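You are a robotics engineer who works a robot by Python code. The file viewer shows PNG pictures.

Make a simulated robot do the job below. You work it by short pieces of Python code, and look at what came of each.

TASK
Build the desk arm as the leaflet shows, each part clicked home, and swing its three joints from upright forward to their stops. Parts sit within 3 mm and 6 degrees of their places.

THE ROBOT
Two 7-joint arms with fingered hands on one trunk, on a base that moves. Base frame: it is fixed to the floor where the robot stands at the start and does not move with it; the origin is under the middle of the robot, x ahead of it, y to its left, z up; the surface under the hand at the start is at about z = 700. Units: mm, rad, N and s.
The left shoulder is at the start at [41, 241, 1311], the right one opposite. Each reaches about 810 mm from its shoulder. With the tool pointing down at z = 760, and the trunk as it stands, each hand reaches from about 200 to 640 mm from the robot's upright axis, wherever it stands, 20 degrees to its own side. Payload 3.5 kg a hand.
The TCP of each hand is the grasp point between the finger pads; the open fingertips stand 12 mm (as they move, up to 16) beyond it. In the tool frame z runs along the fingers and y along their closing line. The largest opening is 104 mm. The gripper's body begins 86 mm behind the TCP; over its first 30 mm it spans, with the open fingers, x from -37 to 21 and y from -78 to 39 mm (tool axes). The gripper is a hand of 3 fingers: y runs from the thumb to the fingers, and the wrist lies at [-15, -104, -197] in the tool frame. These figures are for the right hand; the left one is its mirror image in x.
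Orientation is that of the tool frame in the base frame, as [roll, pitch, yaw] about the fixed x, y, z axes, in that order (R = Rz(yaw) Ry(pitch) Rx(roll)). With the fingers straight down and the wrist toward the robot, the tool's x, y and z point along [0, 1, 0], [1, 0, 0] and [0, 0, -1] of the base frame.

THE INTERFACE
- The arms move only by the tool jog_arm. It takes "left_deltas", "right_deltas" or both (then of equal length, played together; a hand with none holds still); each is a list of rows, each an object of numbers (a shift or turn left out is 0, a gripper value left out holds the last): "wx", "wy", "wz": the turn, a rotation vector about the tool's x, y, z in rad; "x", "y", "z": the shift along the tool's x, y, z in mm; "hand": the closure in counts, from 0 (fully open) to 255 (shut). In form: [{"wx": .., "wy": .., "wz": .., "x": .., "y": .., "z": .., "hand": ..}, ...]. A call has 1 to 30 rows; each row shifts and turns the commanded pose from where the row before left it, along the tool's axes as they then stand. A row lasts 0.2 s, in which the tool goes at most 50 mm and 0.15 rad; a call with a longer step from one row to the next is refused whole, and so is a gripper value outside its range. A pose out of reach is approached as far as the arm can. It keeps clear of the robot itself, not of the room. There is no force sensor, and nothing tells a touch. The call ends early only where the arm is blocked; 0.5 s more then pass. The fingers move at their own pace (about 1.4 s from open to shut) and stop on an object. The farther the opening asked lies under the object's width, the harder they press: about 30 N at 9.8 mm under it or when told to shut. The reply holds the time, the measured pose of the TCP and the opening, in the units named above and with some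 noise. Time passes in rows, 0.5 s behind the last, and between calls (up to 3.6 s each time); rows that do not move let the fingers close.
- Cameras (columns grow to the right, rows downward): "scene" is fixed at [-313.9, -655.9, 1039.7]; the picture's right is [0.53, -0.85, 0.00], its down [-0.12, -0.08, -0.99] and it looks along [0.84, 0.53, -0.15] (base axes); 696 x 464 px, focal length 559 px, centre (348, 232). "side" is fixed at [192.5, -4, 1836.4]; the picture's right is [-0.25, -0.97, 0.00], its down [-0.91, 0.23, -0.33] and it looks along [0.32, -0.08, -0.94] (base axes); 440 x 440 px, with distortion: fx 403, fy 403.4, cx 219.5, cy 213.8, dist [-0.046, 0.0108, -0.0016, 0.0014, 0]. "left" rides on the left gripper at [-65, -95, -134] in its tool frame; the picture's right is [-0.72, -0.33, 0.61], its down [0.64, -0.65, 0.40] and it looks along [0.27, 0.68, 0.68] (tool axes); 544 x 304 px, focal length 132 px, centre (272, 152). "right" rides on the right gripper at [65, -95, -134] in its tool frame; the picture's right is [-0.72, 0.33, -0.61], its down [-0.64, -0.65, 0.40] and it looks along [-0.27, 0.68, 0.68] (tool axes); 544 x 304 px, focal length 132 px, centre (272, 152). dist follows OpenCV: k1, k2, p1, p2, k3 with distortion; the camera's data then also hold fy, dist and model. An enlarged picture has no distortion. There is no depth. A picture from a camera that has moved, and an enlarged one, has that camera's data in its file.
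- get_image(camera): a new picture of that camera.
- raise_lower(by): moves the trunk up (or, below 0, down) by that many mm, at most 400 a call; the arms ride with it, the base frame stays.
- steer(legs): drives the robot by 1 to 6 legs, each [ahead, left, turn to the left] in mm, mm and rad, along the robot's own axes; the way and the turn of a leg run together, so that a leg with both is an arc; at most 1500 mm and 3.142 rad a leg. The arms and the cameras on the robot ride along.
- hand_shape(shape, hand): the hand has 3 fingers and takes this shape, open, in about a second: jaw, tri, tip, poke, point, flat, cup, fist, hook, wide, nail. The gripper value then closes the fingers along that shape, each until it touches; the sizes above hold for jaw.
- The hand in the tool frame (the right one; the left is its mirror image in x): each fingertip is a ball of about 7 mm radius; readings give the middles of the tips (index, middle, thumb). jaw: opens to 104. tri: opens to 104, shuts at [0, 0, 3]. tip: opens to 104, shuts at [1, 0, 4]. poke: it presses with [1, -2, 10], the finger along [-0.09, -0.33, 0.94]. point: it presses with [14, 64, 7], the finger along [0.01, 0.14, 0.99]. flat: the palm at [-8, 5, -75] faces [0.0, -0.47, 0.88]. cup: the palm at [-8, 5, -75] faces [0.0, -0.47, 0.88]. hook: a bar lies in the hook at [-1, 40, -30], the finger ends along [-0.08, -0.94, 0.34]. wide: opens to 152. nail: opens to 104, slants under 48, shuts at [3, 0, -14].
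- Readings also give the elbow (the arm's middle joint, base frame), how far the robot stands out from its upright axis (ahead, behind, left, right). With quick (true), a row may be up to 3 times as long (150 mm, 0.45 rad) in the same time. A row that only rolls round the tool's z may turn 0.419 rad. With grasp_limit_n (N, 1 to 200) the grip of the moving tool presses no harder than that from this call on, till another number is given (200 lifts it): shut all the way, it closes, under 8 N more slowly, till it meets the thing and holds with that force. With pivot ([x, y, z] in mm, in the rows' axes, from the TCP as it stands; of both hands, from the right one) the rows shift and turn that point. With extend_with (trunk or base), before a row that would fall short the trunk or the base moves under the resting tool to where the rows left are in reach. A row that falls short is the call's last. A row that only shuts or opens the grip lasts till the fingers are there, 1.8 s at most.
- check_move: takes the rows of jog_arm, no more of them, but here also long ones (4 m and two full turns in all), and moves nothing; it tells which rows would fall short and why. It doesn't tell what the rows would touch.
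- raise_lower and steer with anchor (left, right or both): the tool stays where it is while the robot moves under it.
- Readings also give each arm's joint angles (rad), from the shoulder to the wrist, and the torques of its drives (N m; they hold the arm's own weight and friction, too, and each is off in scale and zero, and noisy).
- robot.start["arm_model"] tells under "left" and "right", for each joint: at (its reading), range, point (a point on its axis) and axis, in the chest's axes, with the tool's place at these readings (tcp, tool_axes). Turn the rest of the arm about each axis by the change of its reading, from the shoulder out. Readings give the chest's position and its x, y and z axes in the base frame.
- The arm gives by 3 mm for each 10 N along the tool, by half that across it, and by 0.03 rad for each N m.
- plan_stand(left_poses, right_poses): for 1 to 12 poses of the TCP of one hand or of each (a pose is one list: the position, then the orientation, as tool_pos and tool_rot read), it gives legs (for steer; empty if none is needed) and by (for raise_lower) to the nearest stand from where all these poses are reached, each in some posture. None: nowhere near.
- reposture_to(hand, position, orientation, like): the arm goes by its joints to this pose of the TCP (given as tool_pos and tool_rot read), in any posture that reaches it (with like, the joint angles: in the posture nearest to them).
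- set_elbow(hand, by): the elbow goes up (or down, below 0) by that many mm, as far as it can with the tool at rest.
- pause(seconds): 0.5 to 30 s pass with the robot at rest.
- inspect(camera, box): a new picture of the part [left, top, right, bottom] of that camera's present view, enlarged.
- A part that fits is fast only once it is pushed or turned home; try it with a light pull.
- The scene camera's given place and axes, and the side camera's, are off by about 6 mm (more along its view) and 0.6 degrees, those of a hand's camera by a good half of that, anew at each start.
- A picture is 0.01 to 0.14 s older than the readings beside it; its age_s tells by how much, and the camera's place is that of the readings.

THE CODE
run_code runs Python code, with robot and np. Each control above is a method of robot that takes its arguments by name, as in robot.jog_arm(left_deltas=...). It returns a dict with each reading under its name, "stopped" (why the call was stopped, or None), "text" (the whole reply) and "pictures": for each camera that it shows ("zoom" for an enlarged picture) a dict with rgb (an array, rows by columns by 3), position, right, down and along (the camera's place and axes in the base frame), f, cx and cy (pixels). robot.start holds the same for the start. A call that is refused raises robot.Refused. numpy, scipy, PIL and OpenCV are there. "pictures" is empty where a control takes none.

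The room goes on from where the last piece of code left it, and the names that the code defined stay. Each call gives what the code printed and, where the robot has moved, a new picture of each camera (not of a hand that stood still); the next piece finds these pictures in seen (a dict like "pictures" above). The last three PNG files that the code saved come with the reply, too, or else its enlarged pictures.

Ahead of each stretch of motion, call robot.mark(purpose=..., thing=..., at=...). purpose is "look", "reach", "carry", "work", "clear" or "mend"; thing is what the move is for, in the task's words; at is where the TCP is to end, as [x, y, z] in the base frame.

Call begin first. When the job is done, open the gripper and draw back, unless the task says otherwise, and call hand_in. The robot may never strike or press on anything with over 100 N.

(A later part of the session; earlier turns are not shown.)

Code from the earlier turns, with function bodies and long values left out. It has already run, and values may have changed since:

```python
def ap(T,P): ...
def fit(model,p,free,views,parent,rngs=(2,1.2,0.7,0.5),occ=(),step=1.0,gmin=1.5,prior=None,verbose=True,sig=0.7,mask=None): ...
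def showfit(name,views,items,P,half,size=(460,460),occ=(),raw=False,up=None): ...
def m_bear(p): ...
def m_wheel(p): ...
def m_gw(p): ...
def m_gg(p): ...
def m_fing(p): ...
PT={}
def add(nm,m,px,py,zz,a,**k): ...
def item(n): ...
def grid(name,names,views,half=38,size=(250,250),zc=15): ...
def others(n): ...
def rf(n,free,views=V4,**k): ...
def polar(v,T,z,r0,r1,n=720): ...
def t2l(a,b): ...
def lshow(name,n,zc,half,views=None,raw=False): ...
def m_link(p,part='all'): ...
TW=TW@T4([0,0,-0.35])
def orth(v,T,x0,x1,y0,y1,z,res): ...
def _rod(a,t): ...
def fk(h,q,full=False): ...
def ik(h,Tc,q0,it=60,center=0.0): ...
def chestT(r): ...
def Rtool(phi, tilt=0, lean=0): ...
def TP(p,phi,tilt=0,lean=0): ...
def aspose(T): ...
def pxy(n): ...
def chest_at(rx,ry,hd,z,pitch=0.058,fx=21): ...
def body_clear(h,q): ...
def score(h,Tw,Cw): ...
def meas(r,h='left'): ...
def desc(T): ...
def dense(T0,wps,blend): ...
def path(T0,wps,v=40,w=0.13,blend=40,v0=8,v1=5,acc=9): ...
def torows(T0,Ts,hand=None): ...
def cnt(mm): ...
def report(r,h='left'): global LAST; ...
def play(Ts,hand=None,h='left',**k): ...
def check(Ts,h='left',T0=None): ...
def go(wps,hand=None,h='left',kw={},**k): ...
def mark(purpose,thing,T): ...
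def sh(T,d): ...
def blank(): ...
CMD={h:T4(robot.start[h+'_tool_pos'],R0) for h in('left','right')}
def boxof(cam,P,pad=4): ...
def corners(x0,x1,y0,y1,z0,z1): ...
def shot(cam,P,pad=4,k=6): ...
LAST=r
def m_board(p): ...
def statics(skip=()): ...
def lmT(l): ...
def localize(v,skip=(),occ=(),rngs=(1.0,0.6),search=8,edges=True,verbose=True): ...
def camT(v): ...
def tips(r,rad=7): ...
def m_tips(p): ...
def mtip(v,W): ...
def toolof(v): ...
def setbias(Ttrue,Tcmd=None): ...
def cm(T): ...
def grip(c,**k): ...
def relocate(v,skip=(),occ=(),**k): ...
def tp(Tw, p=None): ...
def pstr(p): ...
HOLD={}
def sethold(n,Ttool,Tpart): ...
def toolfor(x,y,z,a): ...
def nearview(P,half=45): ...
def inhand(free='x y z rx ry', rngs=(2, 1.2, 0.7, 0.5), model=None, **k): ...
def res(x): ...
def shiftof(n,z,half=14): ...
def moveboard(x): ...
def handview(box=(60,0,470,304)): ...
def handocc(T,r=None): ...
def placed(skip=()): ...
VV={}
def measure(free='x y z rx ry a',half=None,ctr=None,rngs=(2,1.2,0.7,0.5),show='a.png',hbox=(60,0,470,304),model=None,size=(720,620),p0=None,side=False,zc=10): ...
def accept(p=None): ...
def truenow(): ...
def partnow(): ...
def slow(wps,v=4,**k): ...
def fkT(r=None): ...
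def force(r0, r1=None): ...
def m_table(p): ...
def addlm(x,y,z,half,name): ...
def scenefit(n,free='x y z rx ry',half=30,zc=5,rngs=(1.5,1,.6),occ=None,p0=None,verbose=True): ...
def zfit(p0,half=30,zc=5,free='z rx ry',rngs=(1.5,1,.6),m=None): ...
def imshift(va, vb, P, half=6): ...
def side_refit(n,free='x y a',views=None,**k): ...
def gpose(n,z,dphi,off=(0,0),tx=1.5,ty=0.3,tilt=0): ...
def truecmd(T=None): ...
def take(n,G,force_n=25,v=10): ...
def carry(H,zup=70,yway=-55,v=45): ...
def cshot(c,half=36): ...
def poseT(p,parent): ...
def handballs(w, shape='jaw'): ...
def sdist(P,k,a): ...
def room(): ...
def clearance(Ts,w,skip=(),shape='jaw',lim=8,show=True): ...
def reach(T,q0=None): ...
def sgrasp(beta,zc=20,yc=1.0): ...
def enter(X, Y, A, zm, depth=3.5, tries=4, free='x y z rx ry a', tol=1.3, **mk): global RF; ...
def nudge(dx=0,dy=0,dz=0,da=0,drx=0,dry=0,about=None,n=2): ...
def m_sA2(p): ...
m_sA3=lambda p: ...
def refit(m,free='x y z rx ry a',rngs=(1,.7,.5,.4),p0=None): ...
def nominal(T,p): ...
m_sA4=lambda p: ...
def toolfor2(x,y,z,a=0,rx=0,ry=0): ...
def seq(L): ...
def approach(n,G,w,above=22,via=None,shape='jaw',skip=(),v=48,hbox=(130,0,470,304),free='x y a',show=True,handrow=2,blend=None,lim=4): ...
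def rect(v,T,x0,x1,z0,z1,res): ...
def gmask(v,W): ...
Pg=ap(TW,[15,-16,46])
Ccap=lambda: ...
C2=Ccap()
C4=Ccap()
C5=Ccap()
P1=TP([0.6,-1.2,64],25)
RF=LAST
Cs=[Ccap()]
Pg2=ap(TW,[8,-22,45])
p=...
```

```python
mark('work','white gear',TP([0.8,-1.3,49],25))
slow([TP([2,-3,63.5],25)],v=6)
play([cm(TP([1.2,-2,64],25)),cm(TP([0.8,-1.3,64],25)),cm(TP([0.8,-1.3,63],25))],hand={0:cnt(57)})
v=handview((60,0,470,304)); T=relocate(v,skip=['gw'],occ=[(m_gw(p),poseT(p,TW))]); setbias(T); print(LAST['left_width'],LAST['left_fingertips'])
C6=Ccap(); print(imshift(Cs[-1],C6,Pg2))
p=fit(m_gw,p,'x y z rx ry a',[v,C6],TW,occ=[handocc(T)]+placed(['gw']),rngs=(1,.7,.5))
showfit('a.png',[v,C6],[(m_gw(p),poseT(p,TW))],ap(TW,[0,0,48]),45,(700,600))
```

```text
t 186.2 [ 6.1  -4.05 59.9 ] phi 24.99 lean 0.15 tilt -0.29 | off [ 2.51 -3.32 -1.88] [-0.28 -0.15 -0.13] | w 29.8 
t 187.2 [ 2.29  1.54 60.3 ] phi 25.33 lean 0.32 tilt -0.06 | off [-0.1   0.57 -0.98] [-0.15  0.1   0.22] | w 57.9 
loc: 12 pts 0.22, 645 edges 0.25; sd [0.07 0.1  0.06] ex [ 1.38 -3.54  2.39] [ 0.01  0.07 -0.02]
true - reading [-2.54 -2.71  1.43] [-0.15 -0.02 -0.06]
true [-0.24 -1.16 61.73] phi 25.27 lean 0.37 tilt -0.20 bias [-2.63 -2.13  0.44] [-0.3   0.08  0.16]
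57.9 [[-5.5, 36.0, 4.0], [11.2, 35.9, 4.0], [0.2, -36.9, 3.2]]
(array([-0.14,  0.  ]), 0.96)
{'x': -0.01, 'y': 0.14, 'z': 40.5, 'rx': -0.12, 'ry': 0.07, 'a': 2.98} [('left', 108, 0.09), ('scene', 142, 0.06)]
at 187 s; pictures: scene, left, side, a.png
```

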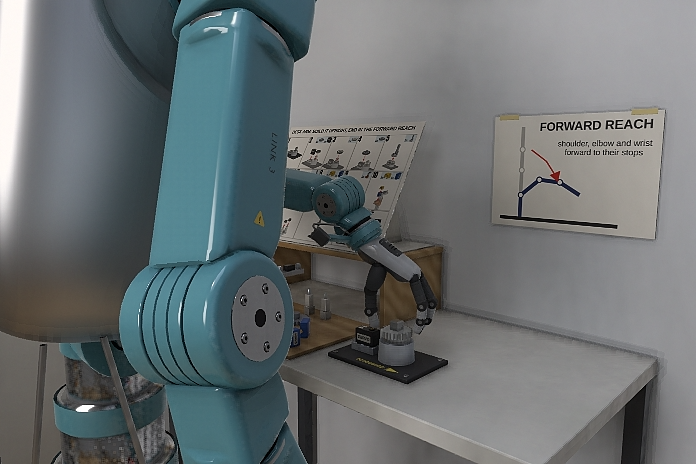

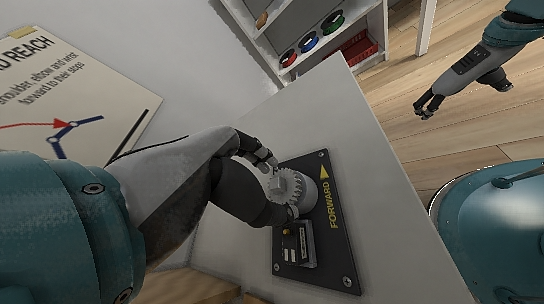

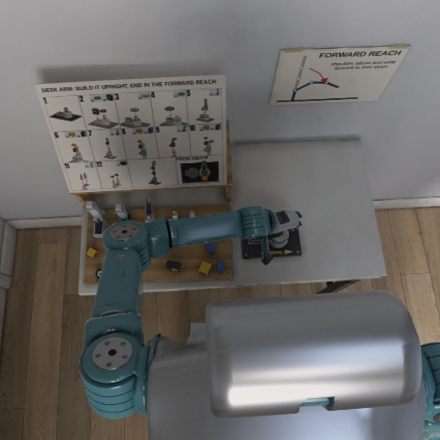

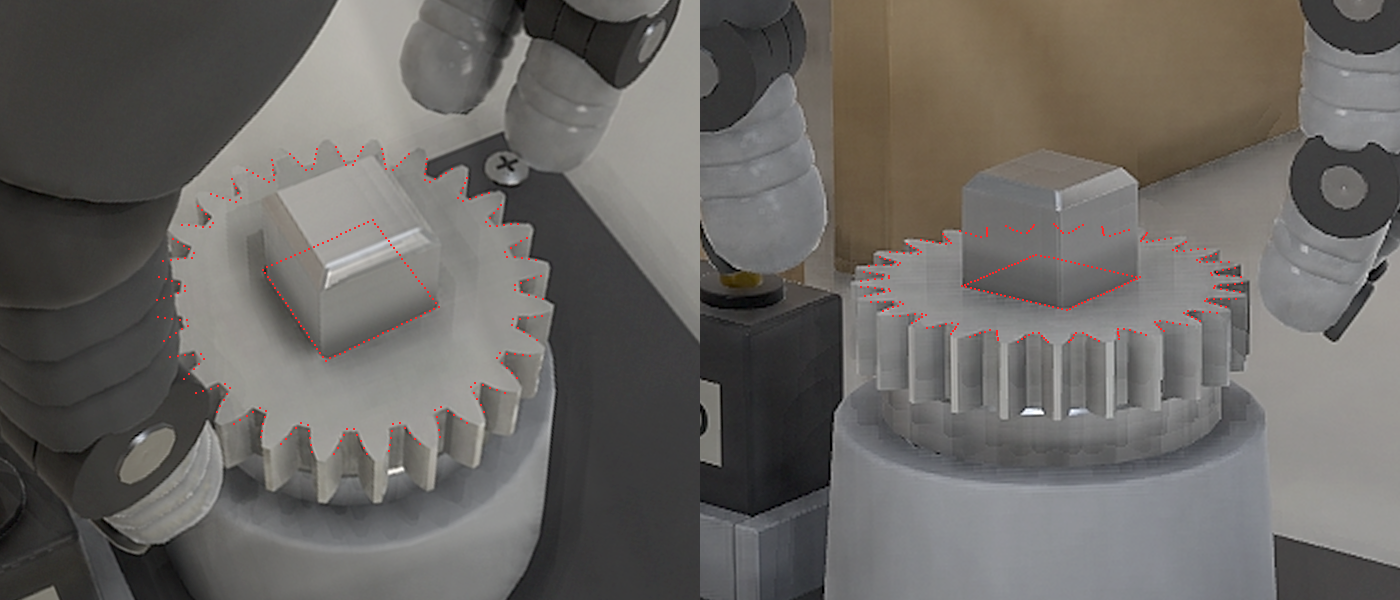

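```python
PT['gw'][1].update(x=p['x'],y=p['y'],z=p['z'],a=p['a'],rx=0,ry=0)
G=gpose('gw',8.6,22); clearance(G,57,skip=['gw'])
go([cm(G)],v=8,v0=5,v1=2,acc=4); r=grip(255,grasp_limit_n=8); print(r['left_fingertips']); RF=LAST
C7=Ccap(); print('grip',imshift(C6,C7,Pg2))
play([sh(CMD['left'],[0,0,1.0]),sh(CMD['left'],[0,0,2.0])]); C8=Ccap(); print('F',force(RF),'pull',imshift(C7,C8,Pg2),imshift(C7,C8,ap(TW,[-5,-23,46])),'thumb',imshift(C7,C8,ap(TW,[-27,-14,55])))
showfit('a.png',[C7,C8],[],ap(TW,[0,0,48]),40,(700,600))
```

```text
clear {'base': (6.9, [0, -36, 3], 0), 'bear': (7.7, [0, -36, 3], 0), 'sA': (6.4, [0, -36, 3], 0)}
t 188.1 [ 1.98 -0.04 47.1 ] phi 24.64 lean -0.26 tilt 0.06 | off [-1.55 -1.08 -1.56] [-0.13 -0.13 -0.18] | w 58.0 
t 189.2 [ 1.9  -0.16 47.  ] phi 24.76 lean -0.15 tilt 0.00 | off [-1.63 -1.2  -1.66] [-0.23 -0.05 -0.06] | w 45.3 
[[-6.6, 27.6, 4.1], [11.1, 29.4, 3.7], [-0.4, -31.1, 2.2]]
grip (array([-0.96,  0.06]), 0.87)
t 190.1 [ 1.84 -0.38 49.2 ] phi 24.64 lean -0.15 tilt 0.00 | off [-1.69 -1.41 -1.46] [-0.23 -0.05 -0.18] | w 44.2 
F [-0.37  0.54  0.91] pull (array([0.01, 0.04]), 0.86) (array([-0.01,  0.82]), 0.91) thumb (array([0.36, 1.02]), 0.97)
at 190 s; pictures: scene, left, side, a.png
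```

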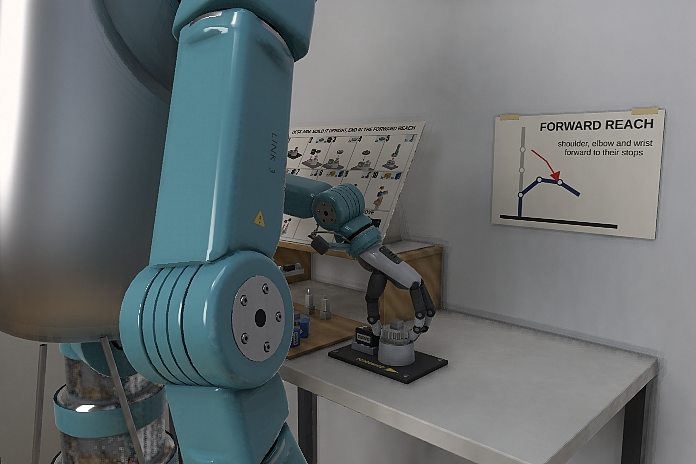

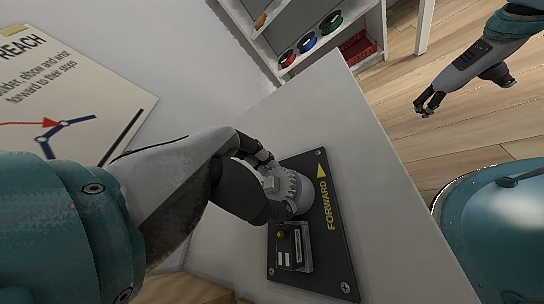

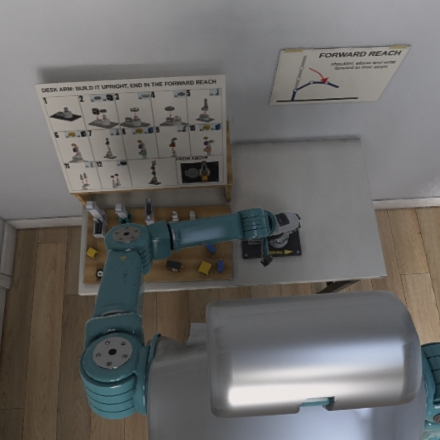

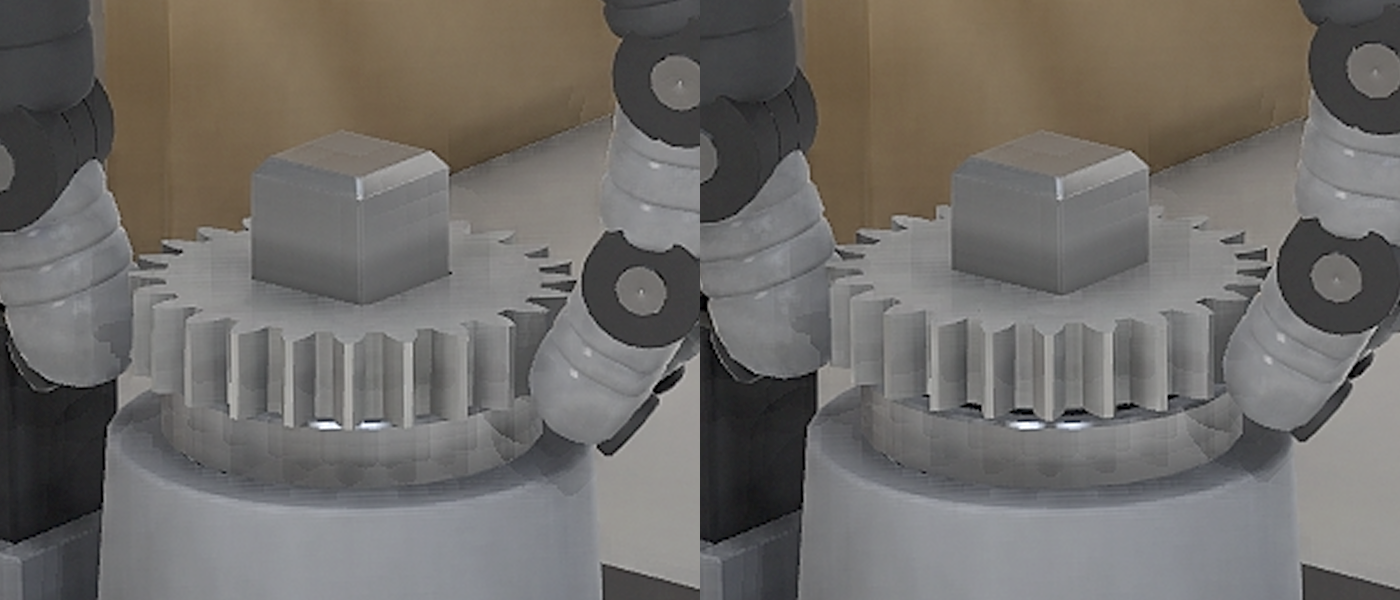

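```python
sethold('gw',truecmd(),poseT(dict(x=0,y=0,z=41.5,a=0.7),TW))
mark('mend','white gear',toolfor(0,0,68,0))
Ts=path(CMD['left'],[sh(CMD['left'],[0,0,26])],v=7,v0=3,v1=2,acc=3)
play(Ts,hand={0:255},grasp_limit_n=14)
p=measure('x y z rx ry a',zc=5,half=42)
print(pstr(p),'expected',pstr(tp(VV['T']@HOLD['T'])))
```

```text
in tool [ 1.38 -0.35  9.6 ]
t 191.4 [ 1.4   0.35 73.1 ] phi 24.76 lean -0.26 tilt 0.06 | off [-2.13 -0.68 -3.56] [-0.13 -0.13 -0.07] | w 42.3 
loc: 15 pts 0.24, 728 edges 0.27; sd [0.07 0.09 0.06] ex [ 0.13 -3.41  1.95] [ 0.11  0.08 -0.01]
true - reading [-0.82 -1.2   1.64] [-0.14  0.09  0.08]
{'x': -0.79, 'y': 1.36, 'z': 66.86, 'rx': -0.82, 'ry': 0.52, 'a': -1.09} [('left', 106, 0.1), ('scene', 206, 0.05)]
x -0.79 y 1.36 z 66.86 rx -0.82 ry 0.52 a -1.09 expected x -0.30 y 0.25 z 65.13 rx 0.02 ry -0.13 a 0.56
at 191 s; pictures: scene, left, side, a.png
```

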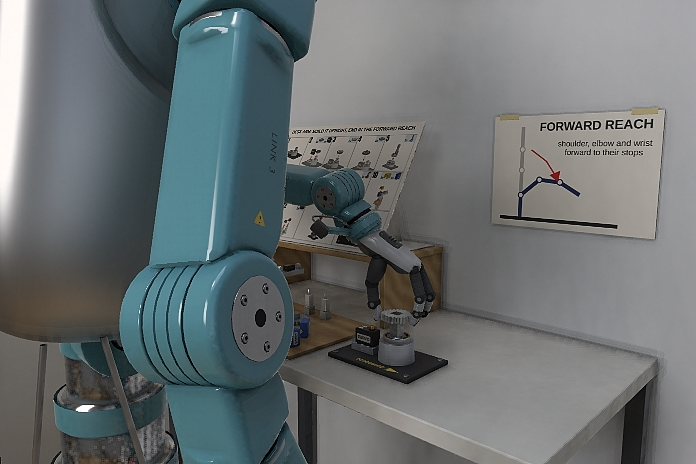

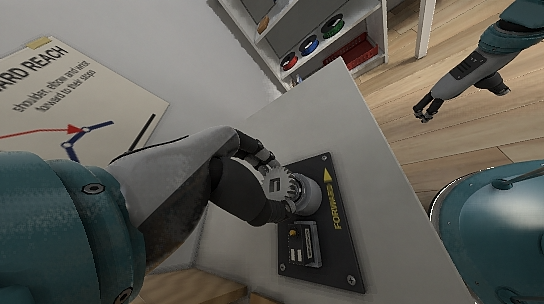

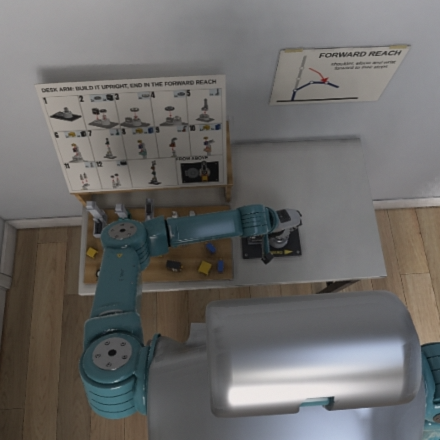

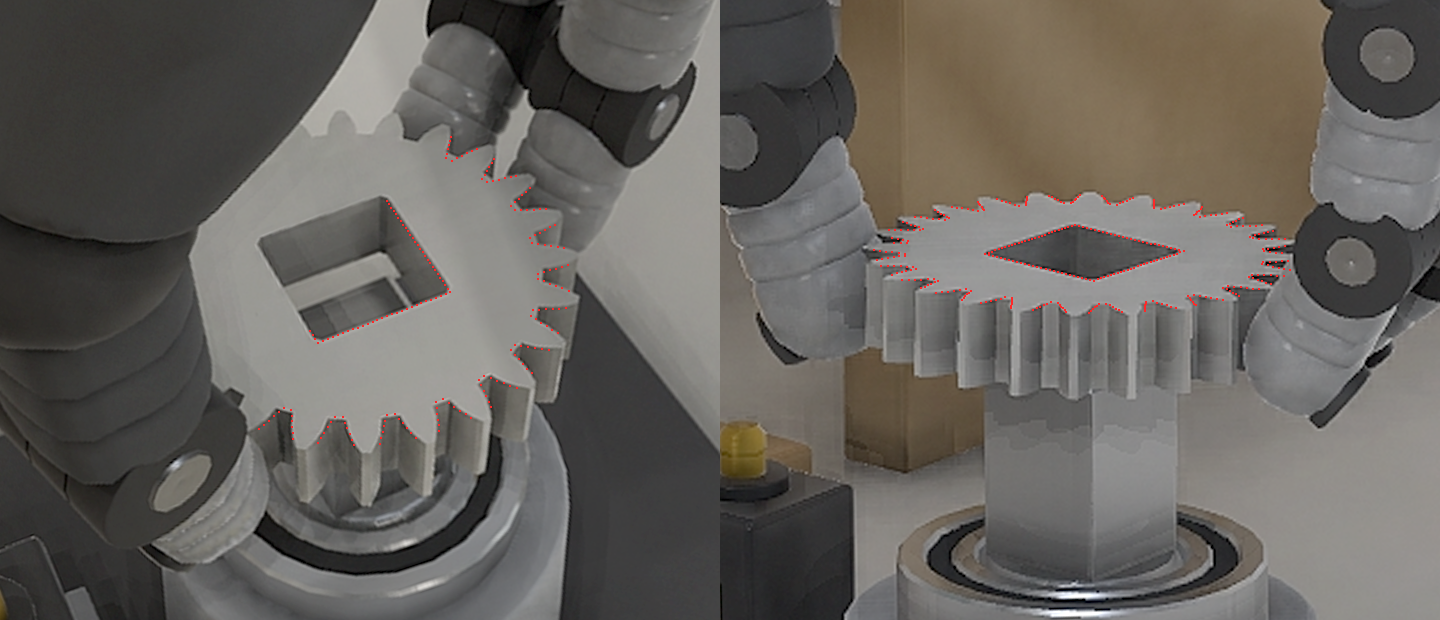

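```python
accept(); RF=LAST; mark('work','white gear',toolfor(0,0,40.4,0))
slow([toolfor(-0.2,0.6,65.6,0),toolfor(-0.2,0.6,44.0,0)],v=4,blend=0.8); print('F',force(RF))
def gfit(C,p0,free='x y z rx ry a'):
    return fit(m_gw,p0,free,[C],TW,occ=[handocc(truecmd())]+placed(['gw']),rngs=(1.5,1,.7,.5),prior=dict(x=.4,y=.4),step=.6)
p=measure('x y z rx ry a',zc=5,half=42); print(pstr(p)); RF=LAST
for z in (41.5,39.5,37.0):
    play([cm(toolfor(-0.2,0.6,z,0))]); C=Ccap(); print('F',force(RF)); p=gfit(C,dict(p,z=max(z,40.5)))
showfit('a.png',[C],[(m_gw(p),poseT(p,TW))],ap(TW,[0,0,48]),40,(700,600))
```

```text
moved in hand [-0.48  1.12  1.73] [-0.85  0.64 -1.65]
true [ 0.58 -0.85 74.74] phi 24.84 lean -0.13 tilt -0.03 bias [-2.95 -1.89 -1.92] [-0.27 -0.05  0.02]
t 193.0 [ 1.72 -1.32 52.3 ] phi 25.78 lean -0.49 tilt 0.69 | off [-2.39 -1.5  -1.48] [-0.3   0.44 -0.12] | w 41.7 
F [ 2.89 -0.51 -3.09]
loc: 12 pts 0.33, 634 edges 0.31; sd [0.06 0.09 0.05] ex [ 0.13 -3.15  0.91] [-0.05  0.05  0.02]
true - reading [-0.17 -0.64  1.22] [-0.13  0.01  0.01]
{'x': 0.08, 'y': -0.04, 'z': 45.78, 'rx': -0.06, 'ry': 0.36, 'a': 0.71} [('left', 91, 0.09), ('scene', 150, 0.05)]
x 0.08 y -0.04 z 45.78 rx -0.06 ry 0.36 a 0.71
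t 193.6 [ 2.57  0.07 49.8 ] phi 25.78 lean -0.43 tilt 0.69 | off [-1.53 -0.12 -1.48] [-0.32  0.49 -0.12] | w 41.6 
F [-0.5  -0.3   0.08]
{'x': -0.14, 'y': -0.13, 'z': 42.83, 'rx': -0.66, 'ry': -0.22, 'a': -0.05} [('scene', 259, 0.1)]
t 194.1 [ 2.75 -1.42 47.2 ] phi 25.78 lean -0.43 tilt 0.69 | off [-1.35 -1.61 -2.08] [-0.32  0.49 -0.12] | w 42.0 
F [ 0.32 -0.83 -0.68]
{'x': -0.09, 'y': 0.02, 'z': 41.07, 'rx': 0.07, 'ry': 0.46, 'a': 0.61} [('scene', 292, 0.06)]
t 194.6 [ 2.2   0.41 46.7 ] phi 25.67 lean -0.49 tilt 0.69 | off [-1.9   0.22 -0.08] [-0.3   0.44 -0.24] | w 43.0 
F [-0.66 -1.36 -2.08]
{'x': -0.39, 'y': -0.0, 'z': 40.49, 'rx': 0.2, 'ry': -0.07, 'a': 1.41} [('scene', 271, 0.06)]
at 195 s; pictures: scene, left, side, a.png
```

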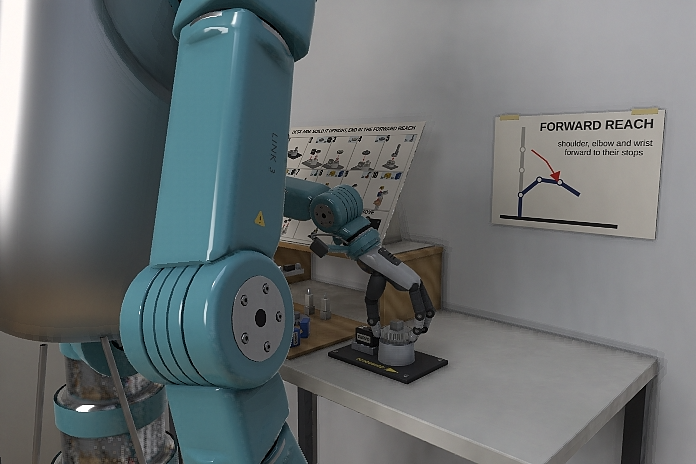

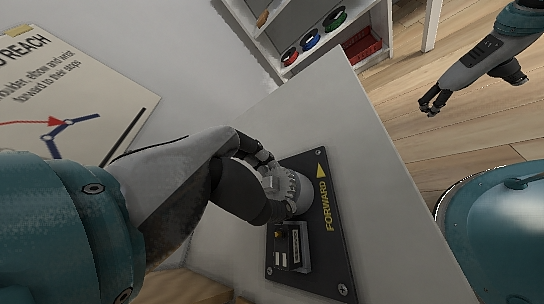

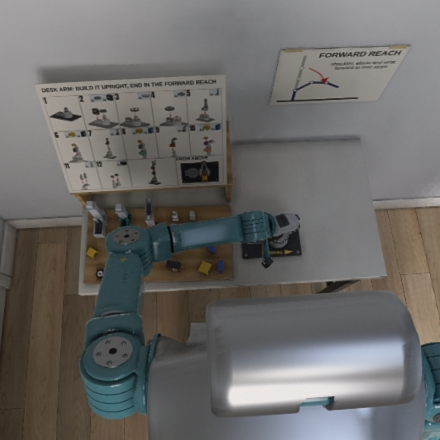

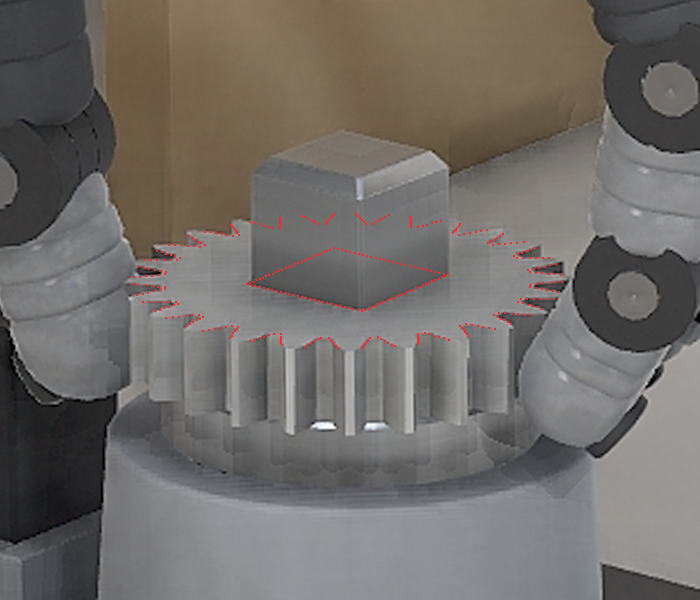

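```python
Pa=ap(TW,[-5,-23,48.5]); Pb=ap(TW,[14,-17,48.5]); Pth=ap(TW,[-27,-14,55])
Ca=C
play([cm(toolfor(-0.2,0.6,35.5,0)),cm(toolfor(-0.2,0.7,34,0)),cm(toolfor(-0.2,0.7,34,0))]); Cb=Ccap(); print('F',force(RF),imshift(Ca,Cb,Pa,4),imshift(Ca,Cb,Pb,4),'thumb',imshift(Ca,Cb,Pth)); p=gfit(Cb,p)
play([cm(toolfor(-0.2,0.6,36.5,0)),cm(toolfor(-0.2,0.6,39.2,0))]); Cc=Ccap(); print('F',force(RF),imshift(Cb,Cc,Pa,4),imshift(Cb,Cc,Pb,4),'thumb',imshift(Cb,Cc,Pth)); p=gfit(Cc,p)
showfit('a.png',[Cb,Cc],[],ap(TW,[0,0,48]),40,(700,600))
```

```text
t 195.2 [ 2.79 -1.62 45.7 ] phi 25.67 lean -0.61 tilt 0.63 | off [-1.31 -1.9   1.92] [-0.3   0.31 -0.24] | w 42.9 
F [-1.27 -0.77 -4.81] (array([ 0.09, -0.04]), 0.97) (array([ 0.11, -0.1 ]), 0.95) thumb (array([ 0.15, -1.04]), 0.95)
{'x': -0.39, 'y': 0.07, 'z': 40.42, 'rx': 0.1, 'ry': -0.05, 'a': 1.49} [('scene', 268, 0.05)]
t 195.9 [ 0.98 -0.64 47.1 ] phi 25.67 lean -0.49 tilt 0.63 | off [-3.12 -0.83 -1.88] [-0.35  0.41 -0.24] | w 42.7 
F [-5.89 -2.8   2.97] (array([-0.24,  0.02]), 0.94) (array([-0.29,  0.05]), 0.94) thumb (array([-0.3 ,  1.25]), 0.97)
{'x': -0.52, 'y': 0.06, 'z': 40.46, 'rx': 0.13, 'ry': -0.07, 'a': 1.08} [('scene', 257, 0.06)]
at 196 s; pictures: scene, side, a.png
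```

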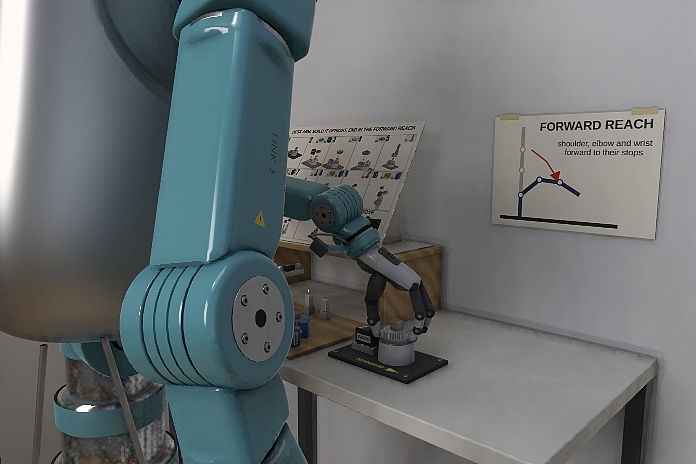

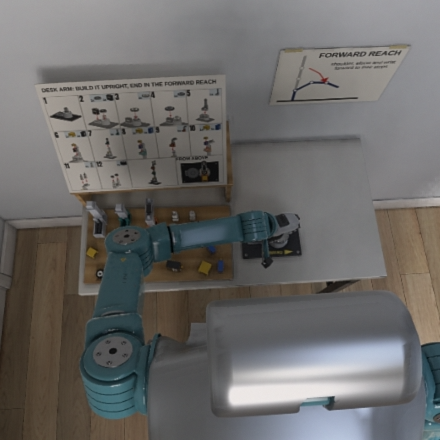

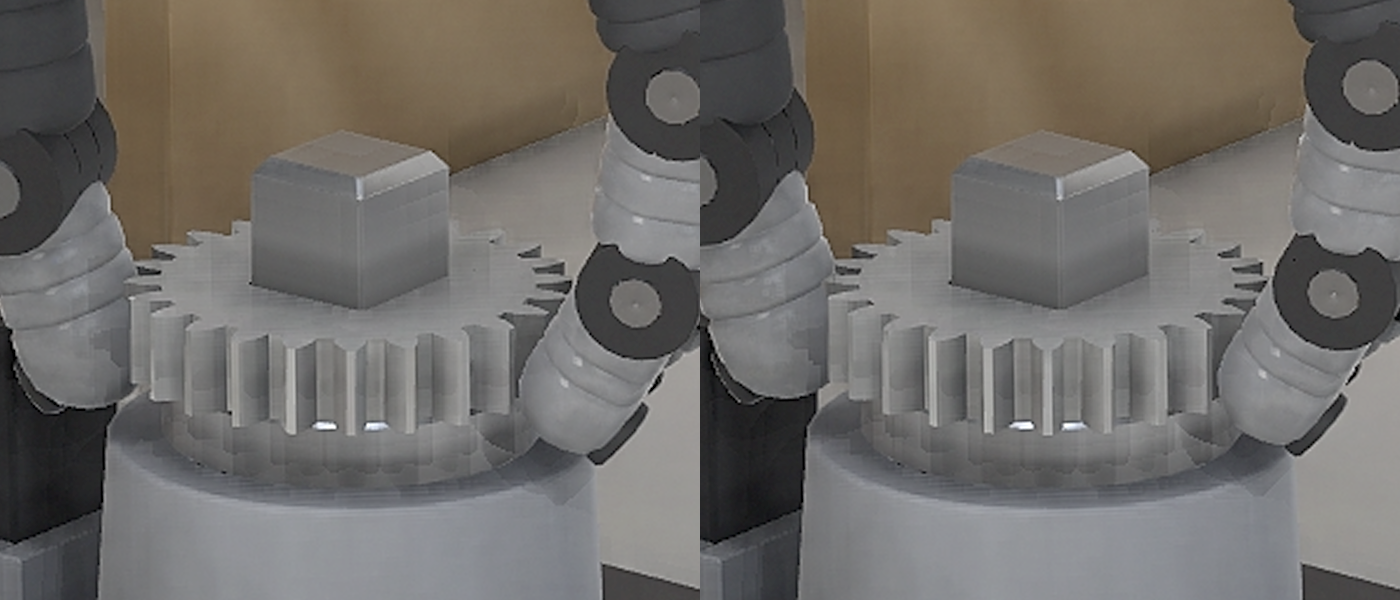

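```python
for z in (40.4,41.6):
    play([cm(toolfor(0.4,0.6,z,0))]); Cd=Ccap(); print('F',force(RF),imshift(Cc,Cd,Pa,4),imshift(Cc,Cd,Pb,4),'thumb',imshift(Cc,Cd,Pth)); p=gfit(Cd,p)
    if p['z']>40.9: break
showfit('a.png',[Cc,Cd],[],ap(TW,[0,0,48]),40,(700,600))
```

```text
t 196.5 [ 2.74 -0.82 48.5 ] phi 25.67 lean -0.49 tilt 0.69 | off [-1.96 -1.   -1.68] [-0.3   0.44 -0.24] | w 42.7 
F [-4.58 -1.95  4.11] (array([0.05, 1.54]), 0.94) (array([0.11, 1.71]), 0.91) thumb (array([0.08, 1.68]), 0.98)
{'x': -0.53, 'y': 0.19, 'z': 42.07, 'rx': 0.04, 'ry': -0.24, 'a': 1.15} [('scene', 245, 0.06)]
at 196 s; pictures: scene, side, a.png
```

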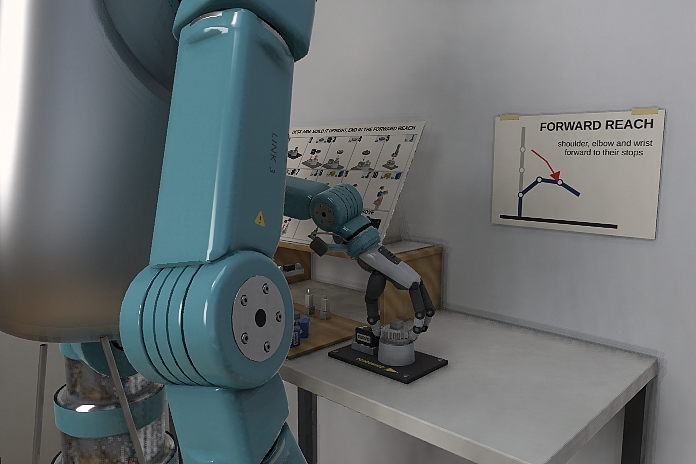

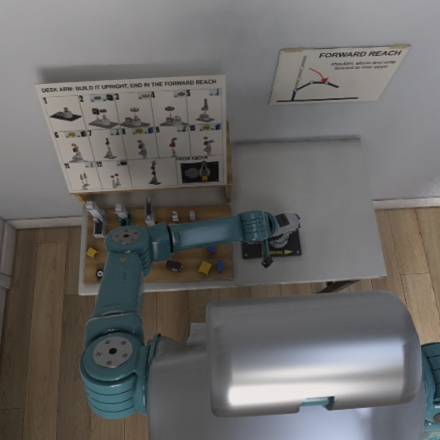

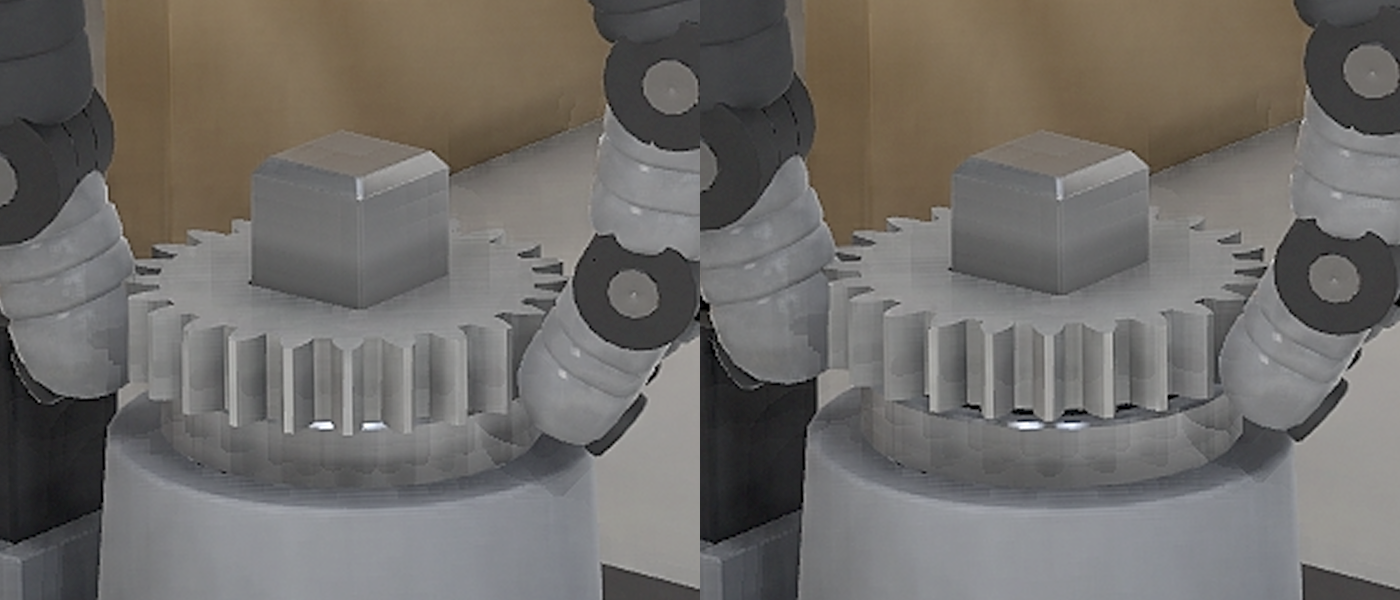

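```python
Ts=[cm(toolfor(0.2,0.6,z,0)) for z in (40,39,37,34,31,28,26,26)]
play(Ts,hand={0:255},grasp_limit_n=27); Cb=Ccap(); print('F',force(RF),imshift(Cc,Cb,Pa,4),imshift(Cc,Cb,Pb,4),'thumb',imshift(Cc,Cb,Pth)); p=gfit(Cb,dict(p,z=40.5))
showfit('a.png',[Cc,Cb],[],ap(TW,[0,0,48]),40,(700,600))
```

```text
t 198.2 [ 2.71 -0.11 41.4 ] phi 25.95 lean -0.78 tilt 0.86 | off [-1.79 -0.29  5.62] [-0.02  0.26  0.05] | w 37.7 
F [  2.16   0.9  -12.33] None (array([0.13, 3.26]), 0.86) thumb None
{'x': -1.05, 'y': 0.1, 'z': 40.72, 'rx': -2.67, 'ry': -0.32, 'a': 3.96} [('scene', 154, 0.13)]
at 198 s; pictures: scene, left, side, a.png
```

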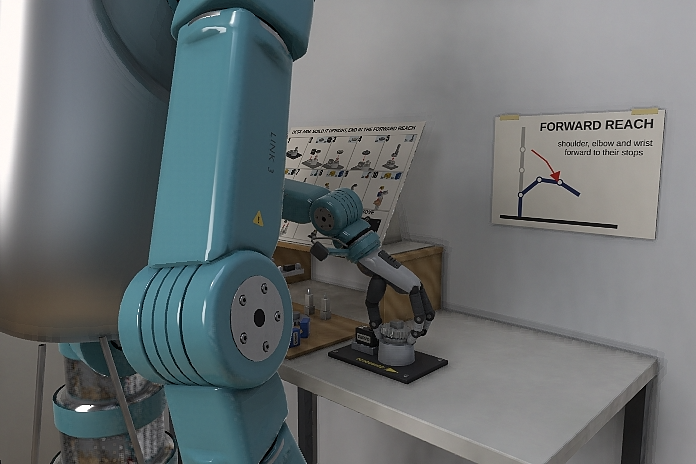

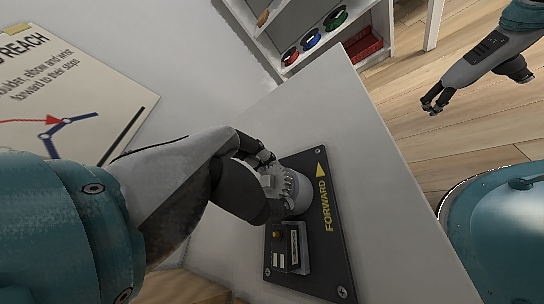

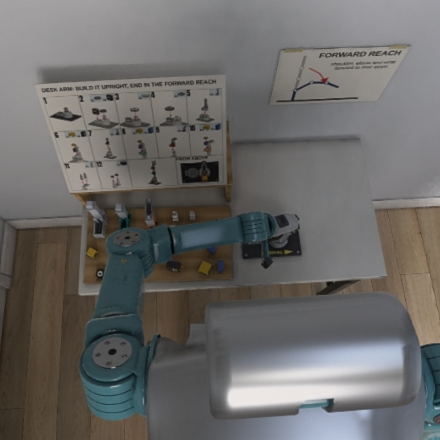

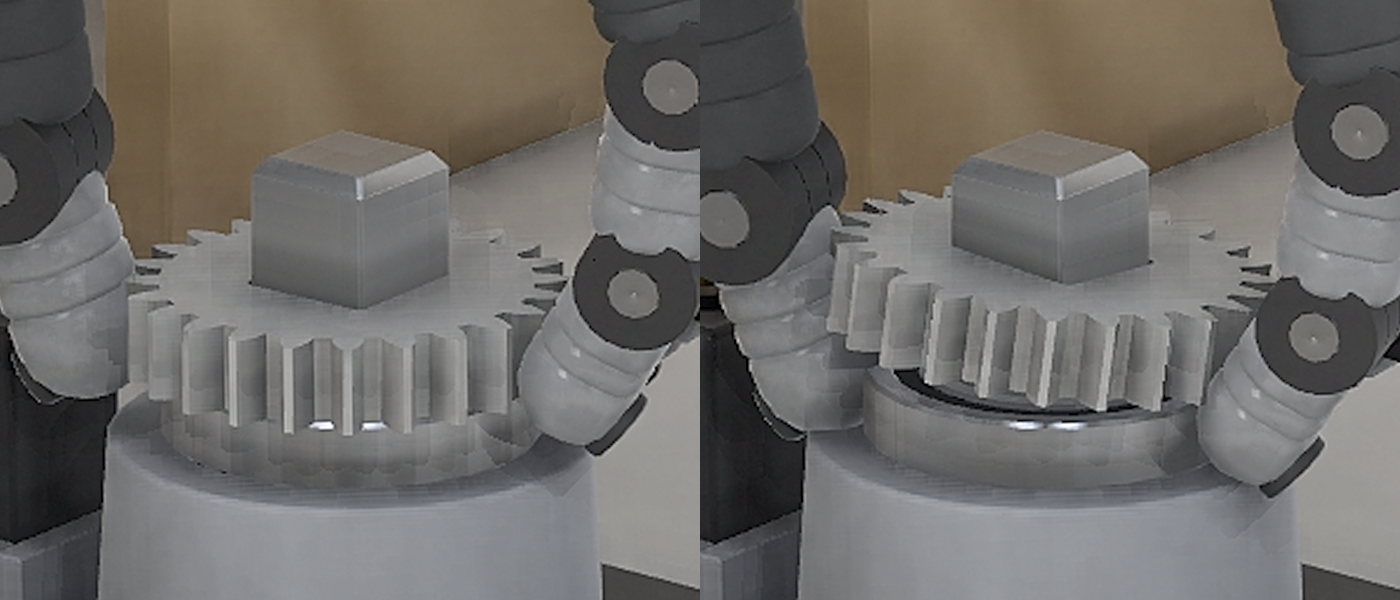

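```python
mark('mend','white gear',TP([0,-1.5,64],0))
play([cm(toolfor(0.2,0.6,z,0)) for z in (32,37,40)],hand={0:cnt(58)})
Ts=path(CMD['left'],[cm(TP([0.6,-1.3,66],20)),cm(TP([0.3,-1.5,67],0))],v=12,blend=3,v0=6,v1=3,acc=5); print(len(Ts))
play(Ts,hand={3:cnt(20)},grasp_limit_n=10)
v=handview((60,0,470,304)); T=relocate(v,skip=['gw'],occ=[item('gw')]); setbias(T); print(LAST['left_width'],LAST['left_fingertips'])
C6=Ccap()
p=fit(m_gw,dict(p,x=0,y=0,z=40.5,rx=0,ry=0,a=1),'x y z rx ry a',[v,C6],TW,occ=[handocc(T)]+placed(['gw']),rngs=(1.5,1,.7,.5))
showfit('a.png',[v,C6],[(m_gw(p),poseT(p,TW))],ap(TW,[0,0,48]),45,(700,600),occ=[handocc(T)])
```

```text
t 199.3 [ 2.86 -0.39 48.4 ] phi 25.84 lean -0.72 tilt 0.80 | off [-1.64 -0.57 -1.38] [-0.09  0.28 -0.07] | w 57.2 
6
t 201.0 [ 0.59 -0.21 67.9 ] phi 0.12 lean 0.03 tilt -0.11 | off [-2.66 -0.59 -1.02] [-0.39 -0.01  0.14] | w 20.9 
loc: 9 pts 1.22, 696 edges 0.37; sd [0.15 0.14 0.1 ] ex [ 2.04 -4.1   3.36] [ 0.   -0.16  0.1 ]
true - reading [ 0.05 -1.07  0.36] [ 0.19 -0.01  0.03]
true [ 0.64 -1.28 68.26] phi 0.15 lean 0.03 tilt 0.08 bias [-2.61 -1.67 -0.66] [-0.2  -0.02  0.17]
20.9 [[-6.6, 15.7, 3.3], [10.9, 16.9, 3.6], [0.3, -19.7, 3.0]]
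{'x': -0.25, 'y': 0.19, 'z': 40.38, 'rx': -0.13, 'ry': 0.08, 'a': 0.29} [('left', 82, 0.14), ('scene', 136, 0.07)]
at 201 s; pictures: scene, left, side, a.png
```

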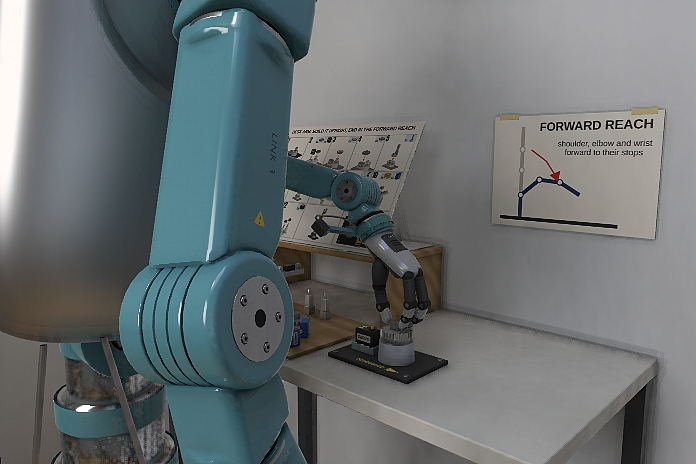

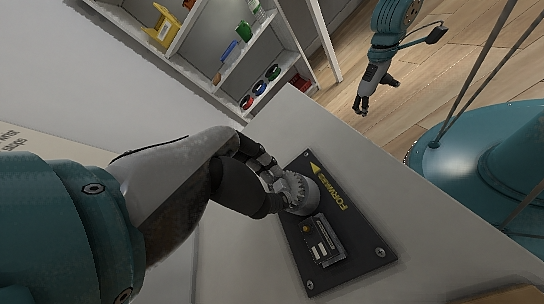

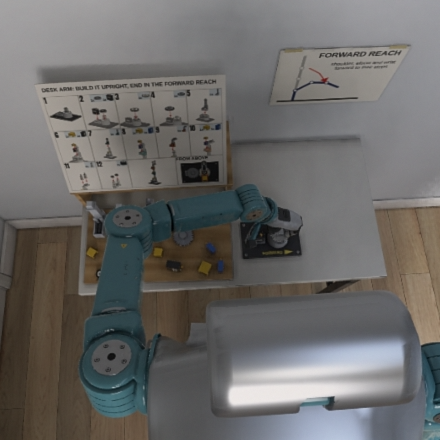

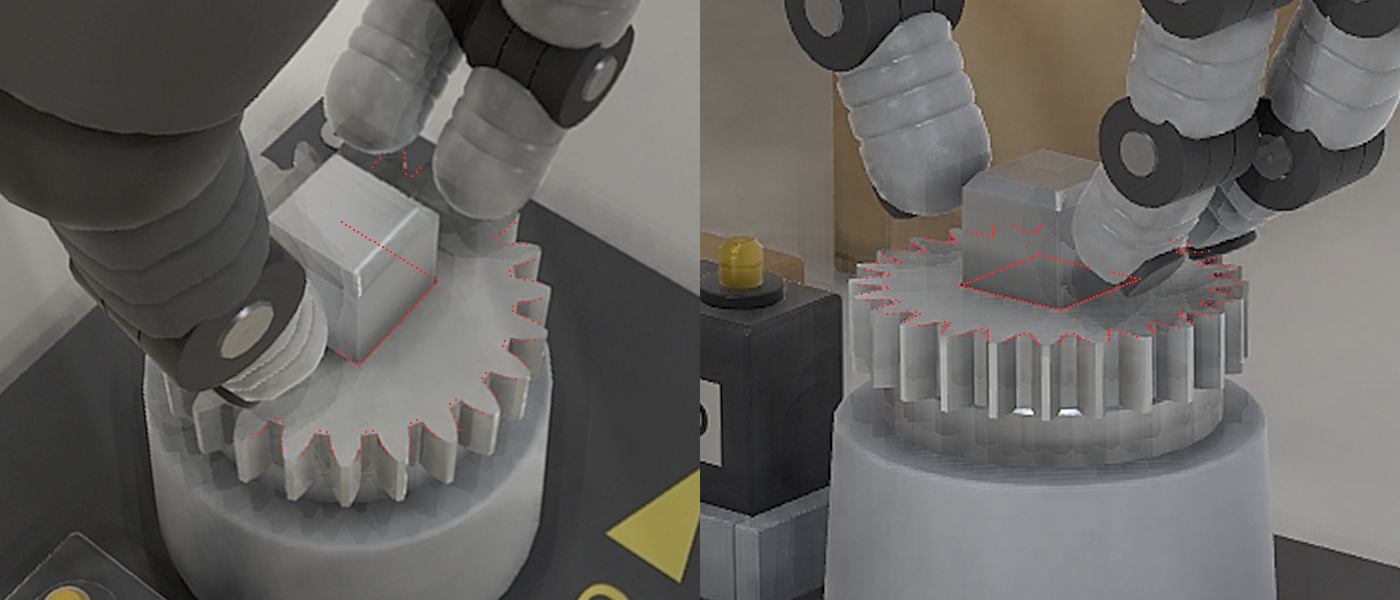

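```python
RF=LAST; mark('work','white gear',TP([0.6,-1.3,62],0))
Pa=ap(TW,[-5,-23,48.5]); Pb=ap(TW,[10,-20,48.5])
slow([TP([0.6,-1.3,53],0)],v=4); C=Ccap(); print('F',force(RF),imshift(C6,C,Pa,4),imshift(C6,C,Pb,4))
slow([TP([0.3,-1.3,42],0)],v=4); C=Ccap(); print('F',force(RF),imshift(C6,C,Pa,4),imshift(C6,C,Pb,4))
showfit('a.png',[C6,C],[],ap(TW,[0,0,48]),40,(700,600))
```

```text
t 202.5 [ 2.41  0.95 62.1 ] phi 0.12 lean 0.15 tilt -0.11 | off [-0.8   0.59  8.44] [-0.31  0.13  0.29] | w 20.6 
F [  3.28   1.7  -17.72] (array([ 0.24, -0.16]), 0.91) (array([ 0.3 , -0.03]), 0.94)
t 203.8 [ 4.75  1.5  61.8 ] phi 0.12 lean 0.44 tilt 0.00 | off [ 1.84  1.13 19.14] [-0.2   0.41  0.29] | w 21.7 
F [  7.11   2.51 -37.56] (array([ 0.51, -0.15]), 0.9) (array([ 0.51, -0.03]), 0.94)
at 204 s; pictures: scene, left, side, a.png
```

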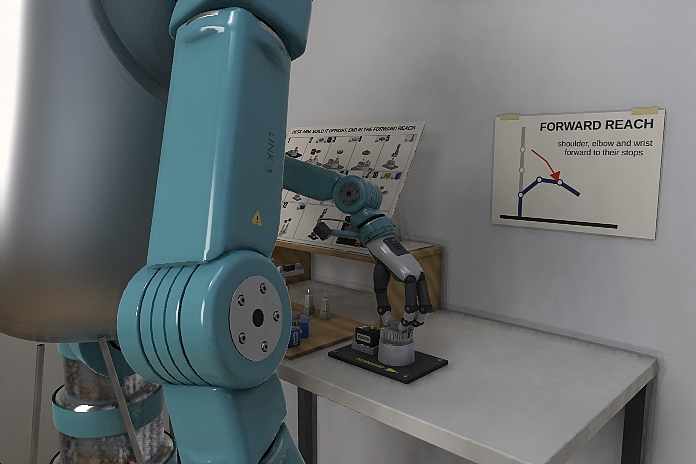

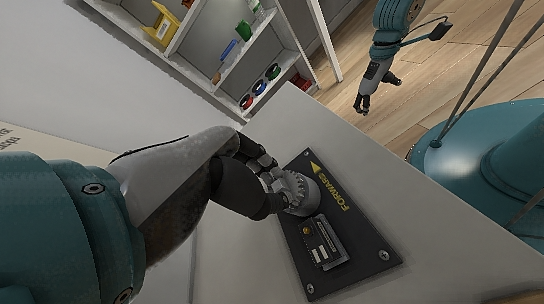

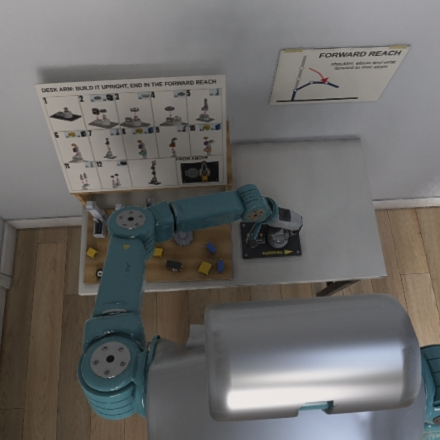

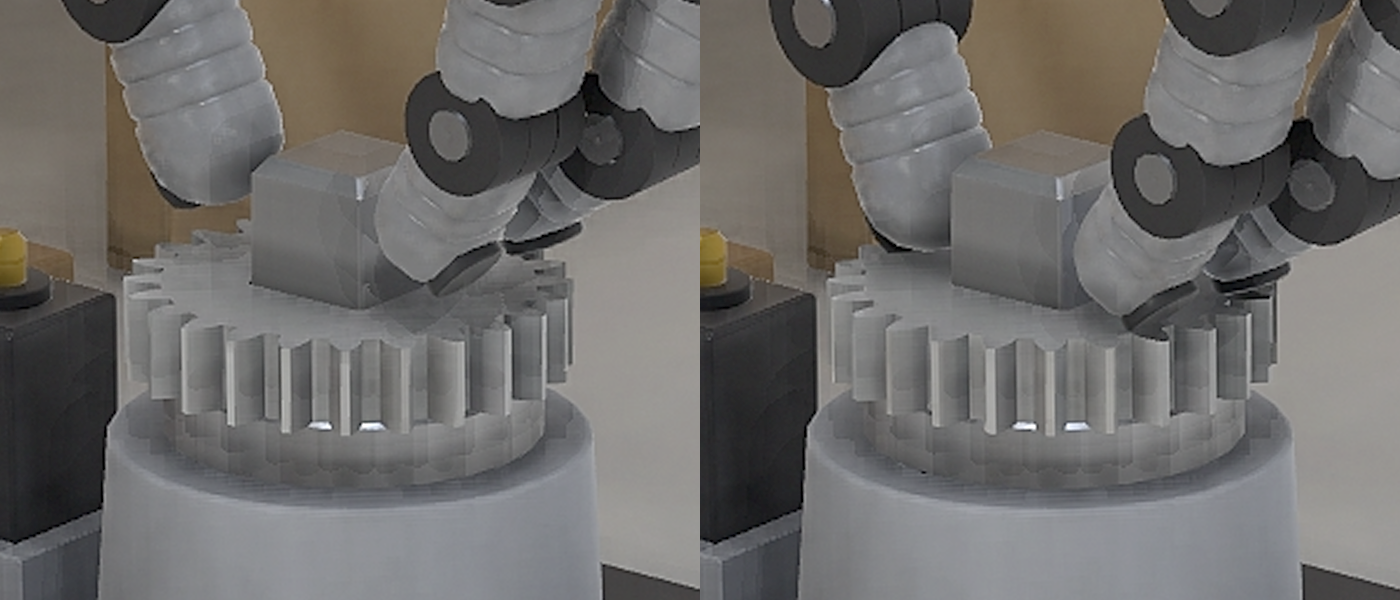

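```python
C38=C
slow([TP([0.6,-1.3,66],0)],v=7); C=Ccap(); print('F',force(RF),imshift(C6,C,Pa,4),imshift(C6,C,Pb,4),'| from pressed',imshift(C38,C,Pa,4),imshift(C38,C,Pb,4))
p=gfit(C,p); C9=C
showfit('a.png',[C6,C],[],ap(TW,[0,0,48]),40,(700,600))
```

```text
t 205.3 [ 1.89 -1.69 64.4 ] phi 0.01 lean 0.21 tilt 0.00 | off [-1.32 -2.06 -2.26] [-0.2   0.18  0.18] | w 19.3 
F [-2.37 -0.88  2.03] (array([ 0.47, -0.06]), 0.95) (array([ 0.48, -0.06]), 0.95) | from pressed (array([0.01, 0.05]), 0.92) (array([-0.05, -0.02]), 0.97)
{'x': 0.35, 'y': 0.32, 'z': 40.43, 'rx': -0.01, 'ry': -0.18, 'a': -0.4} [('scene', 223, 0.07)]
at 205 s; pictures: scene, left, side, a.png
```

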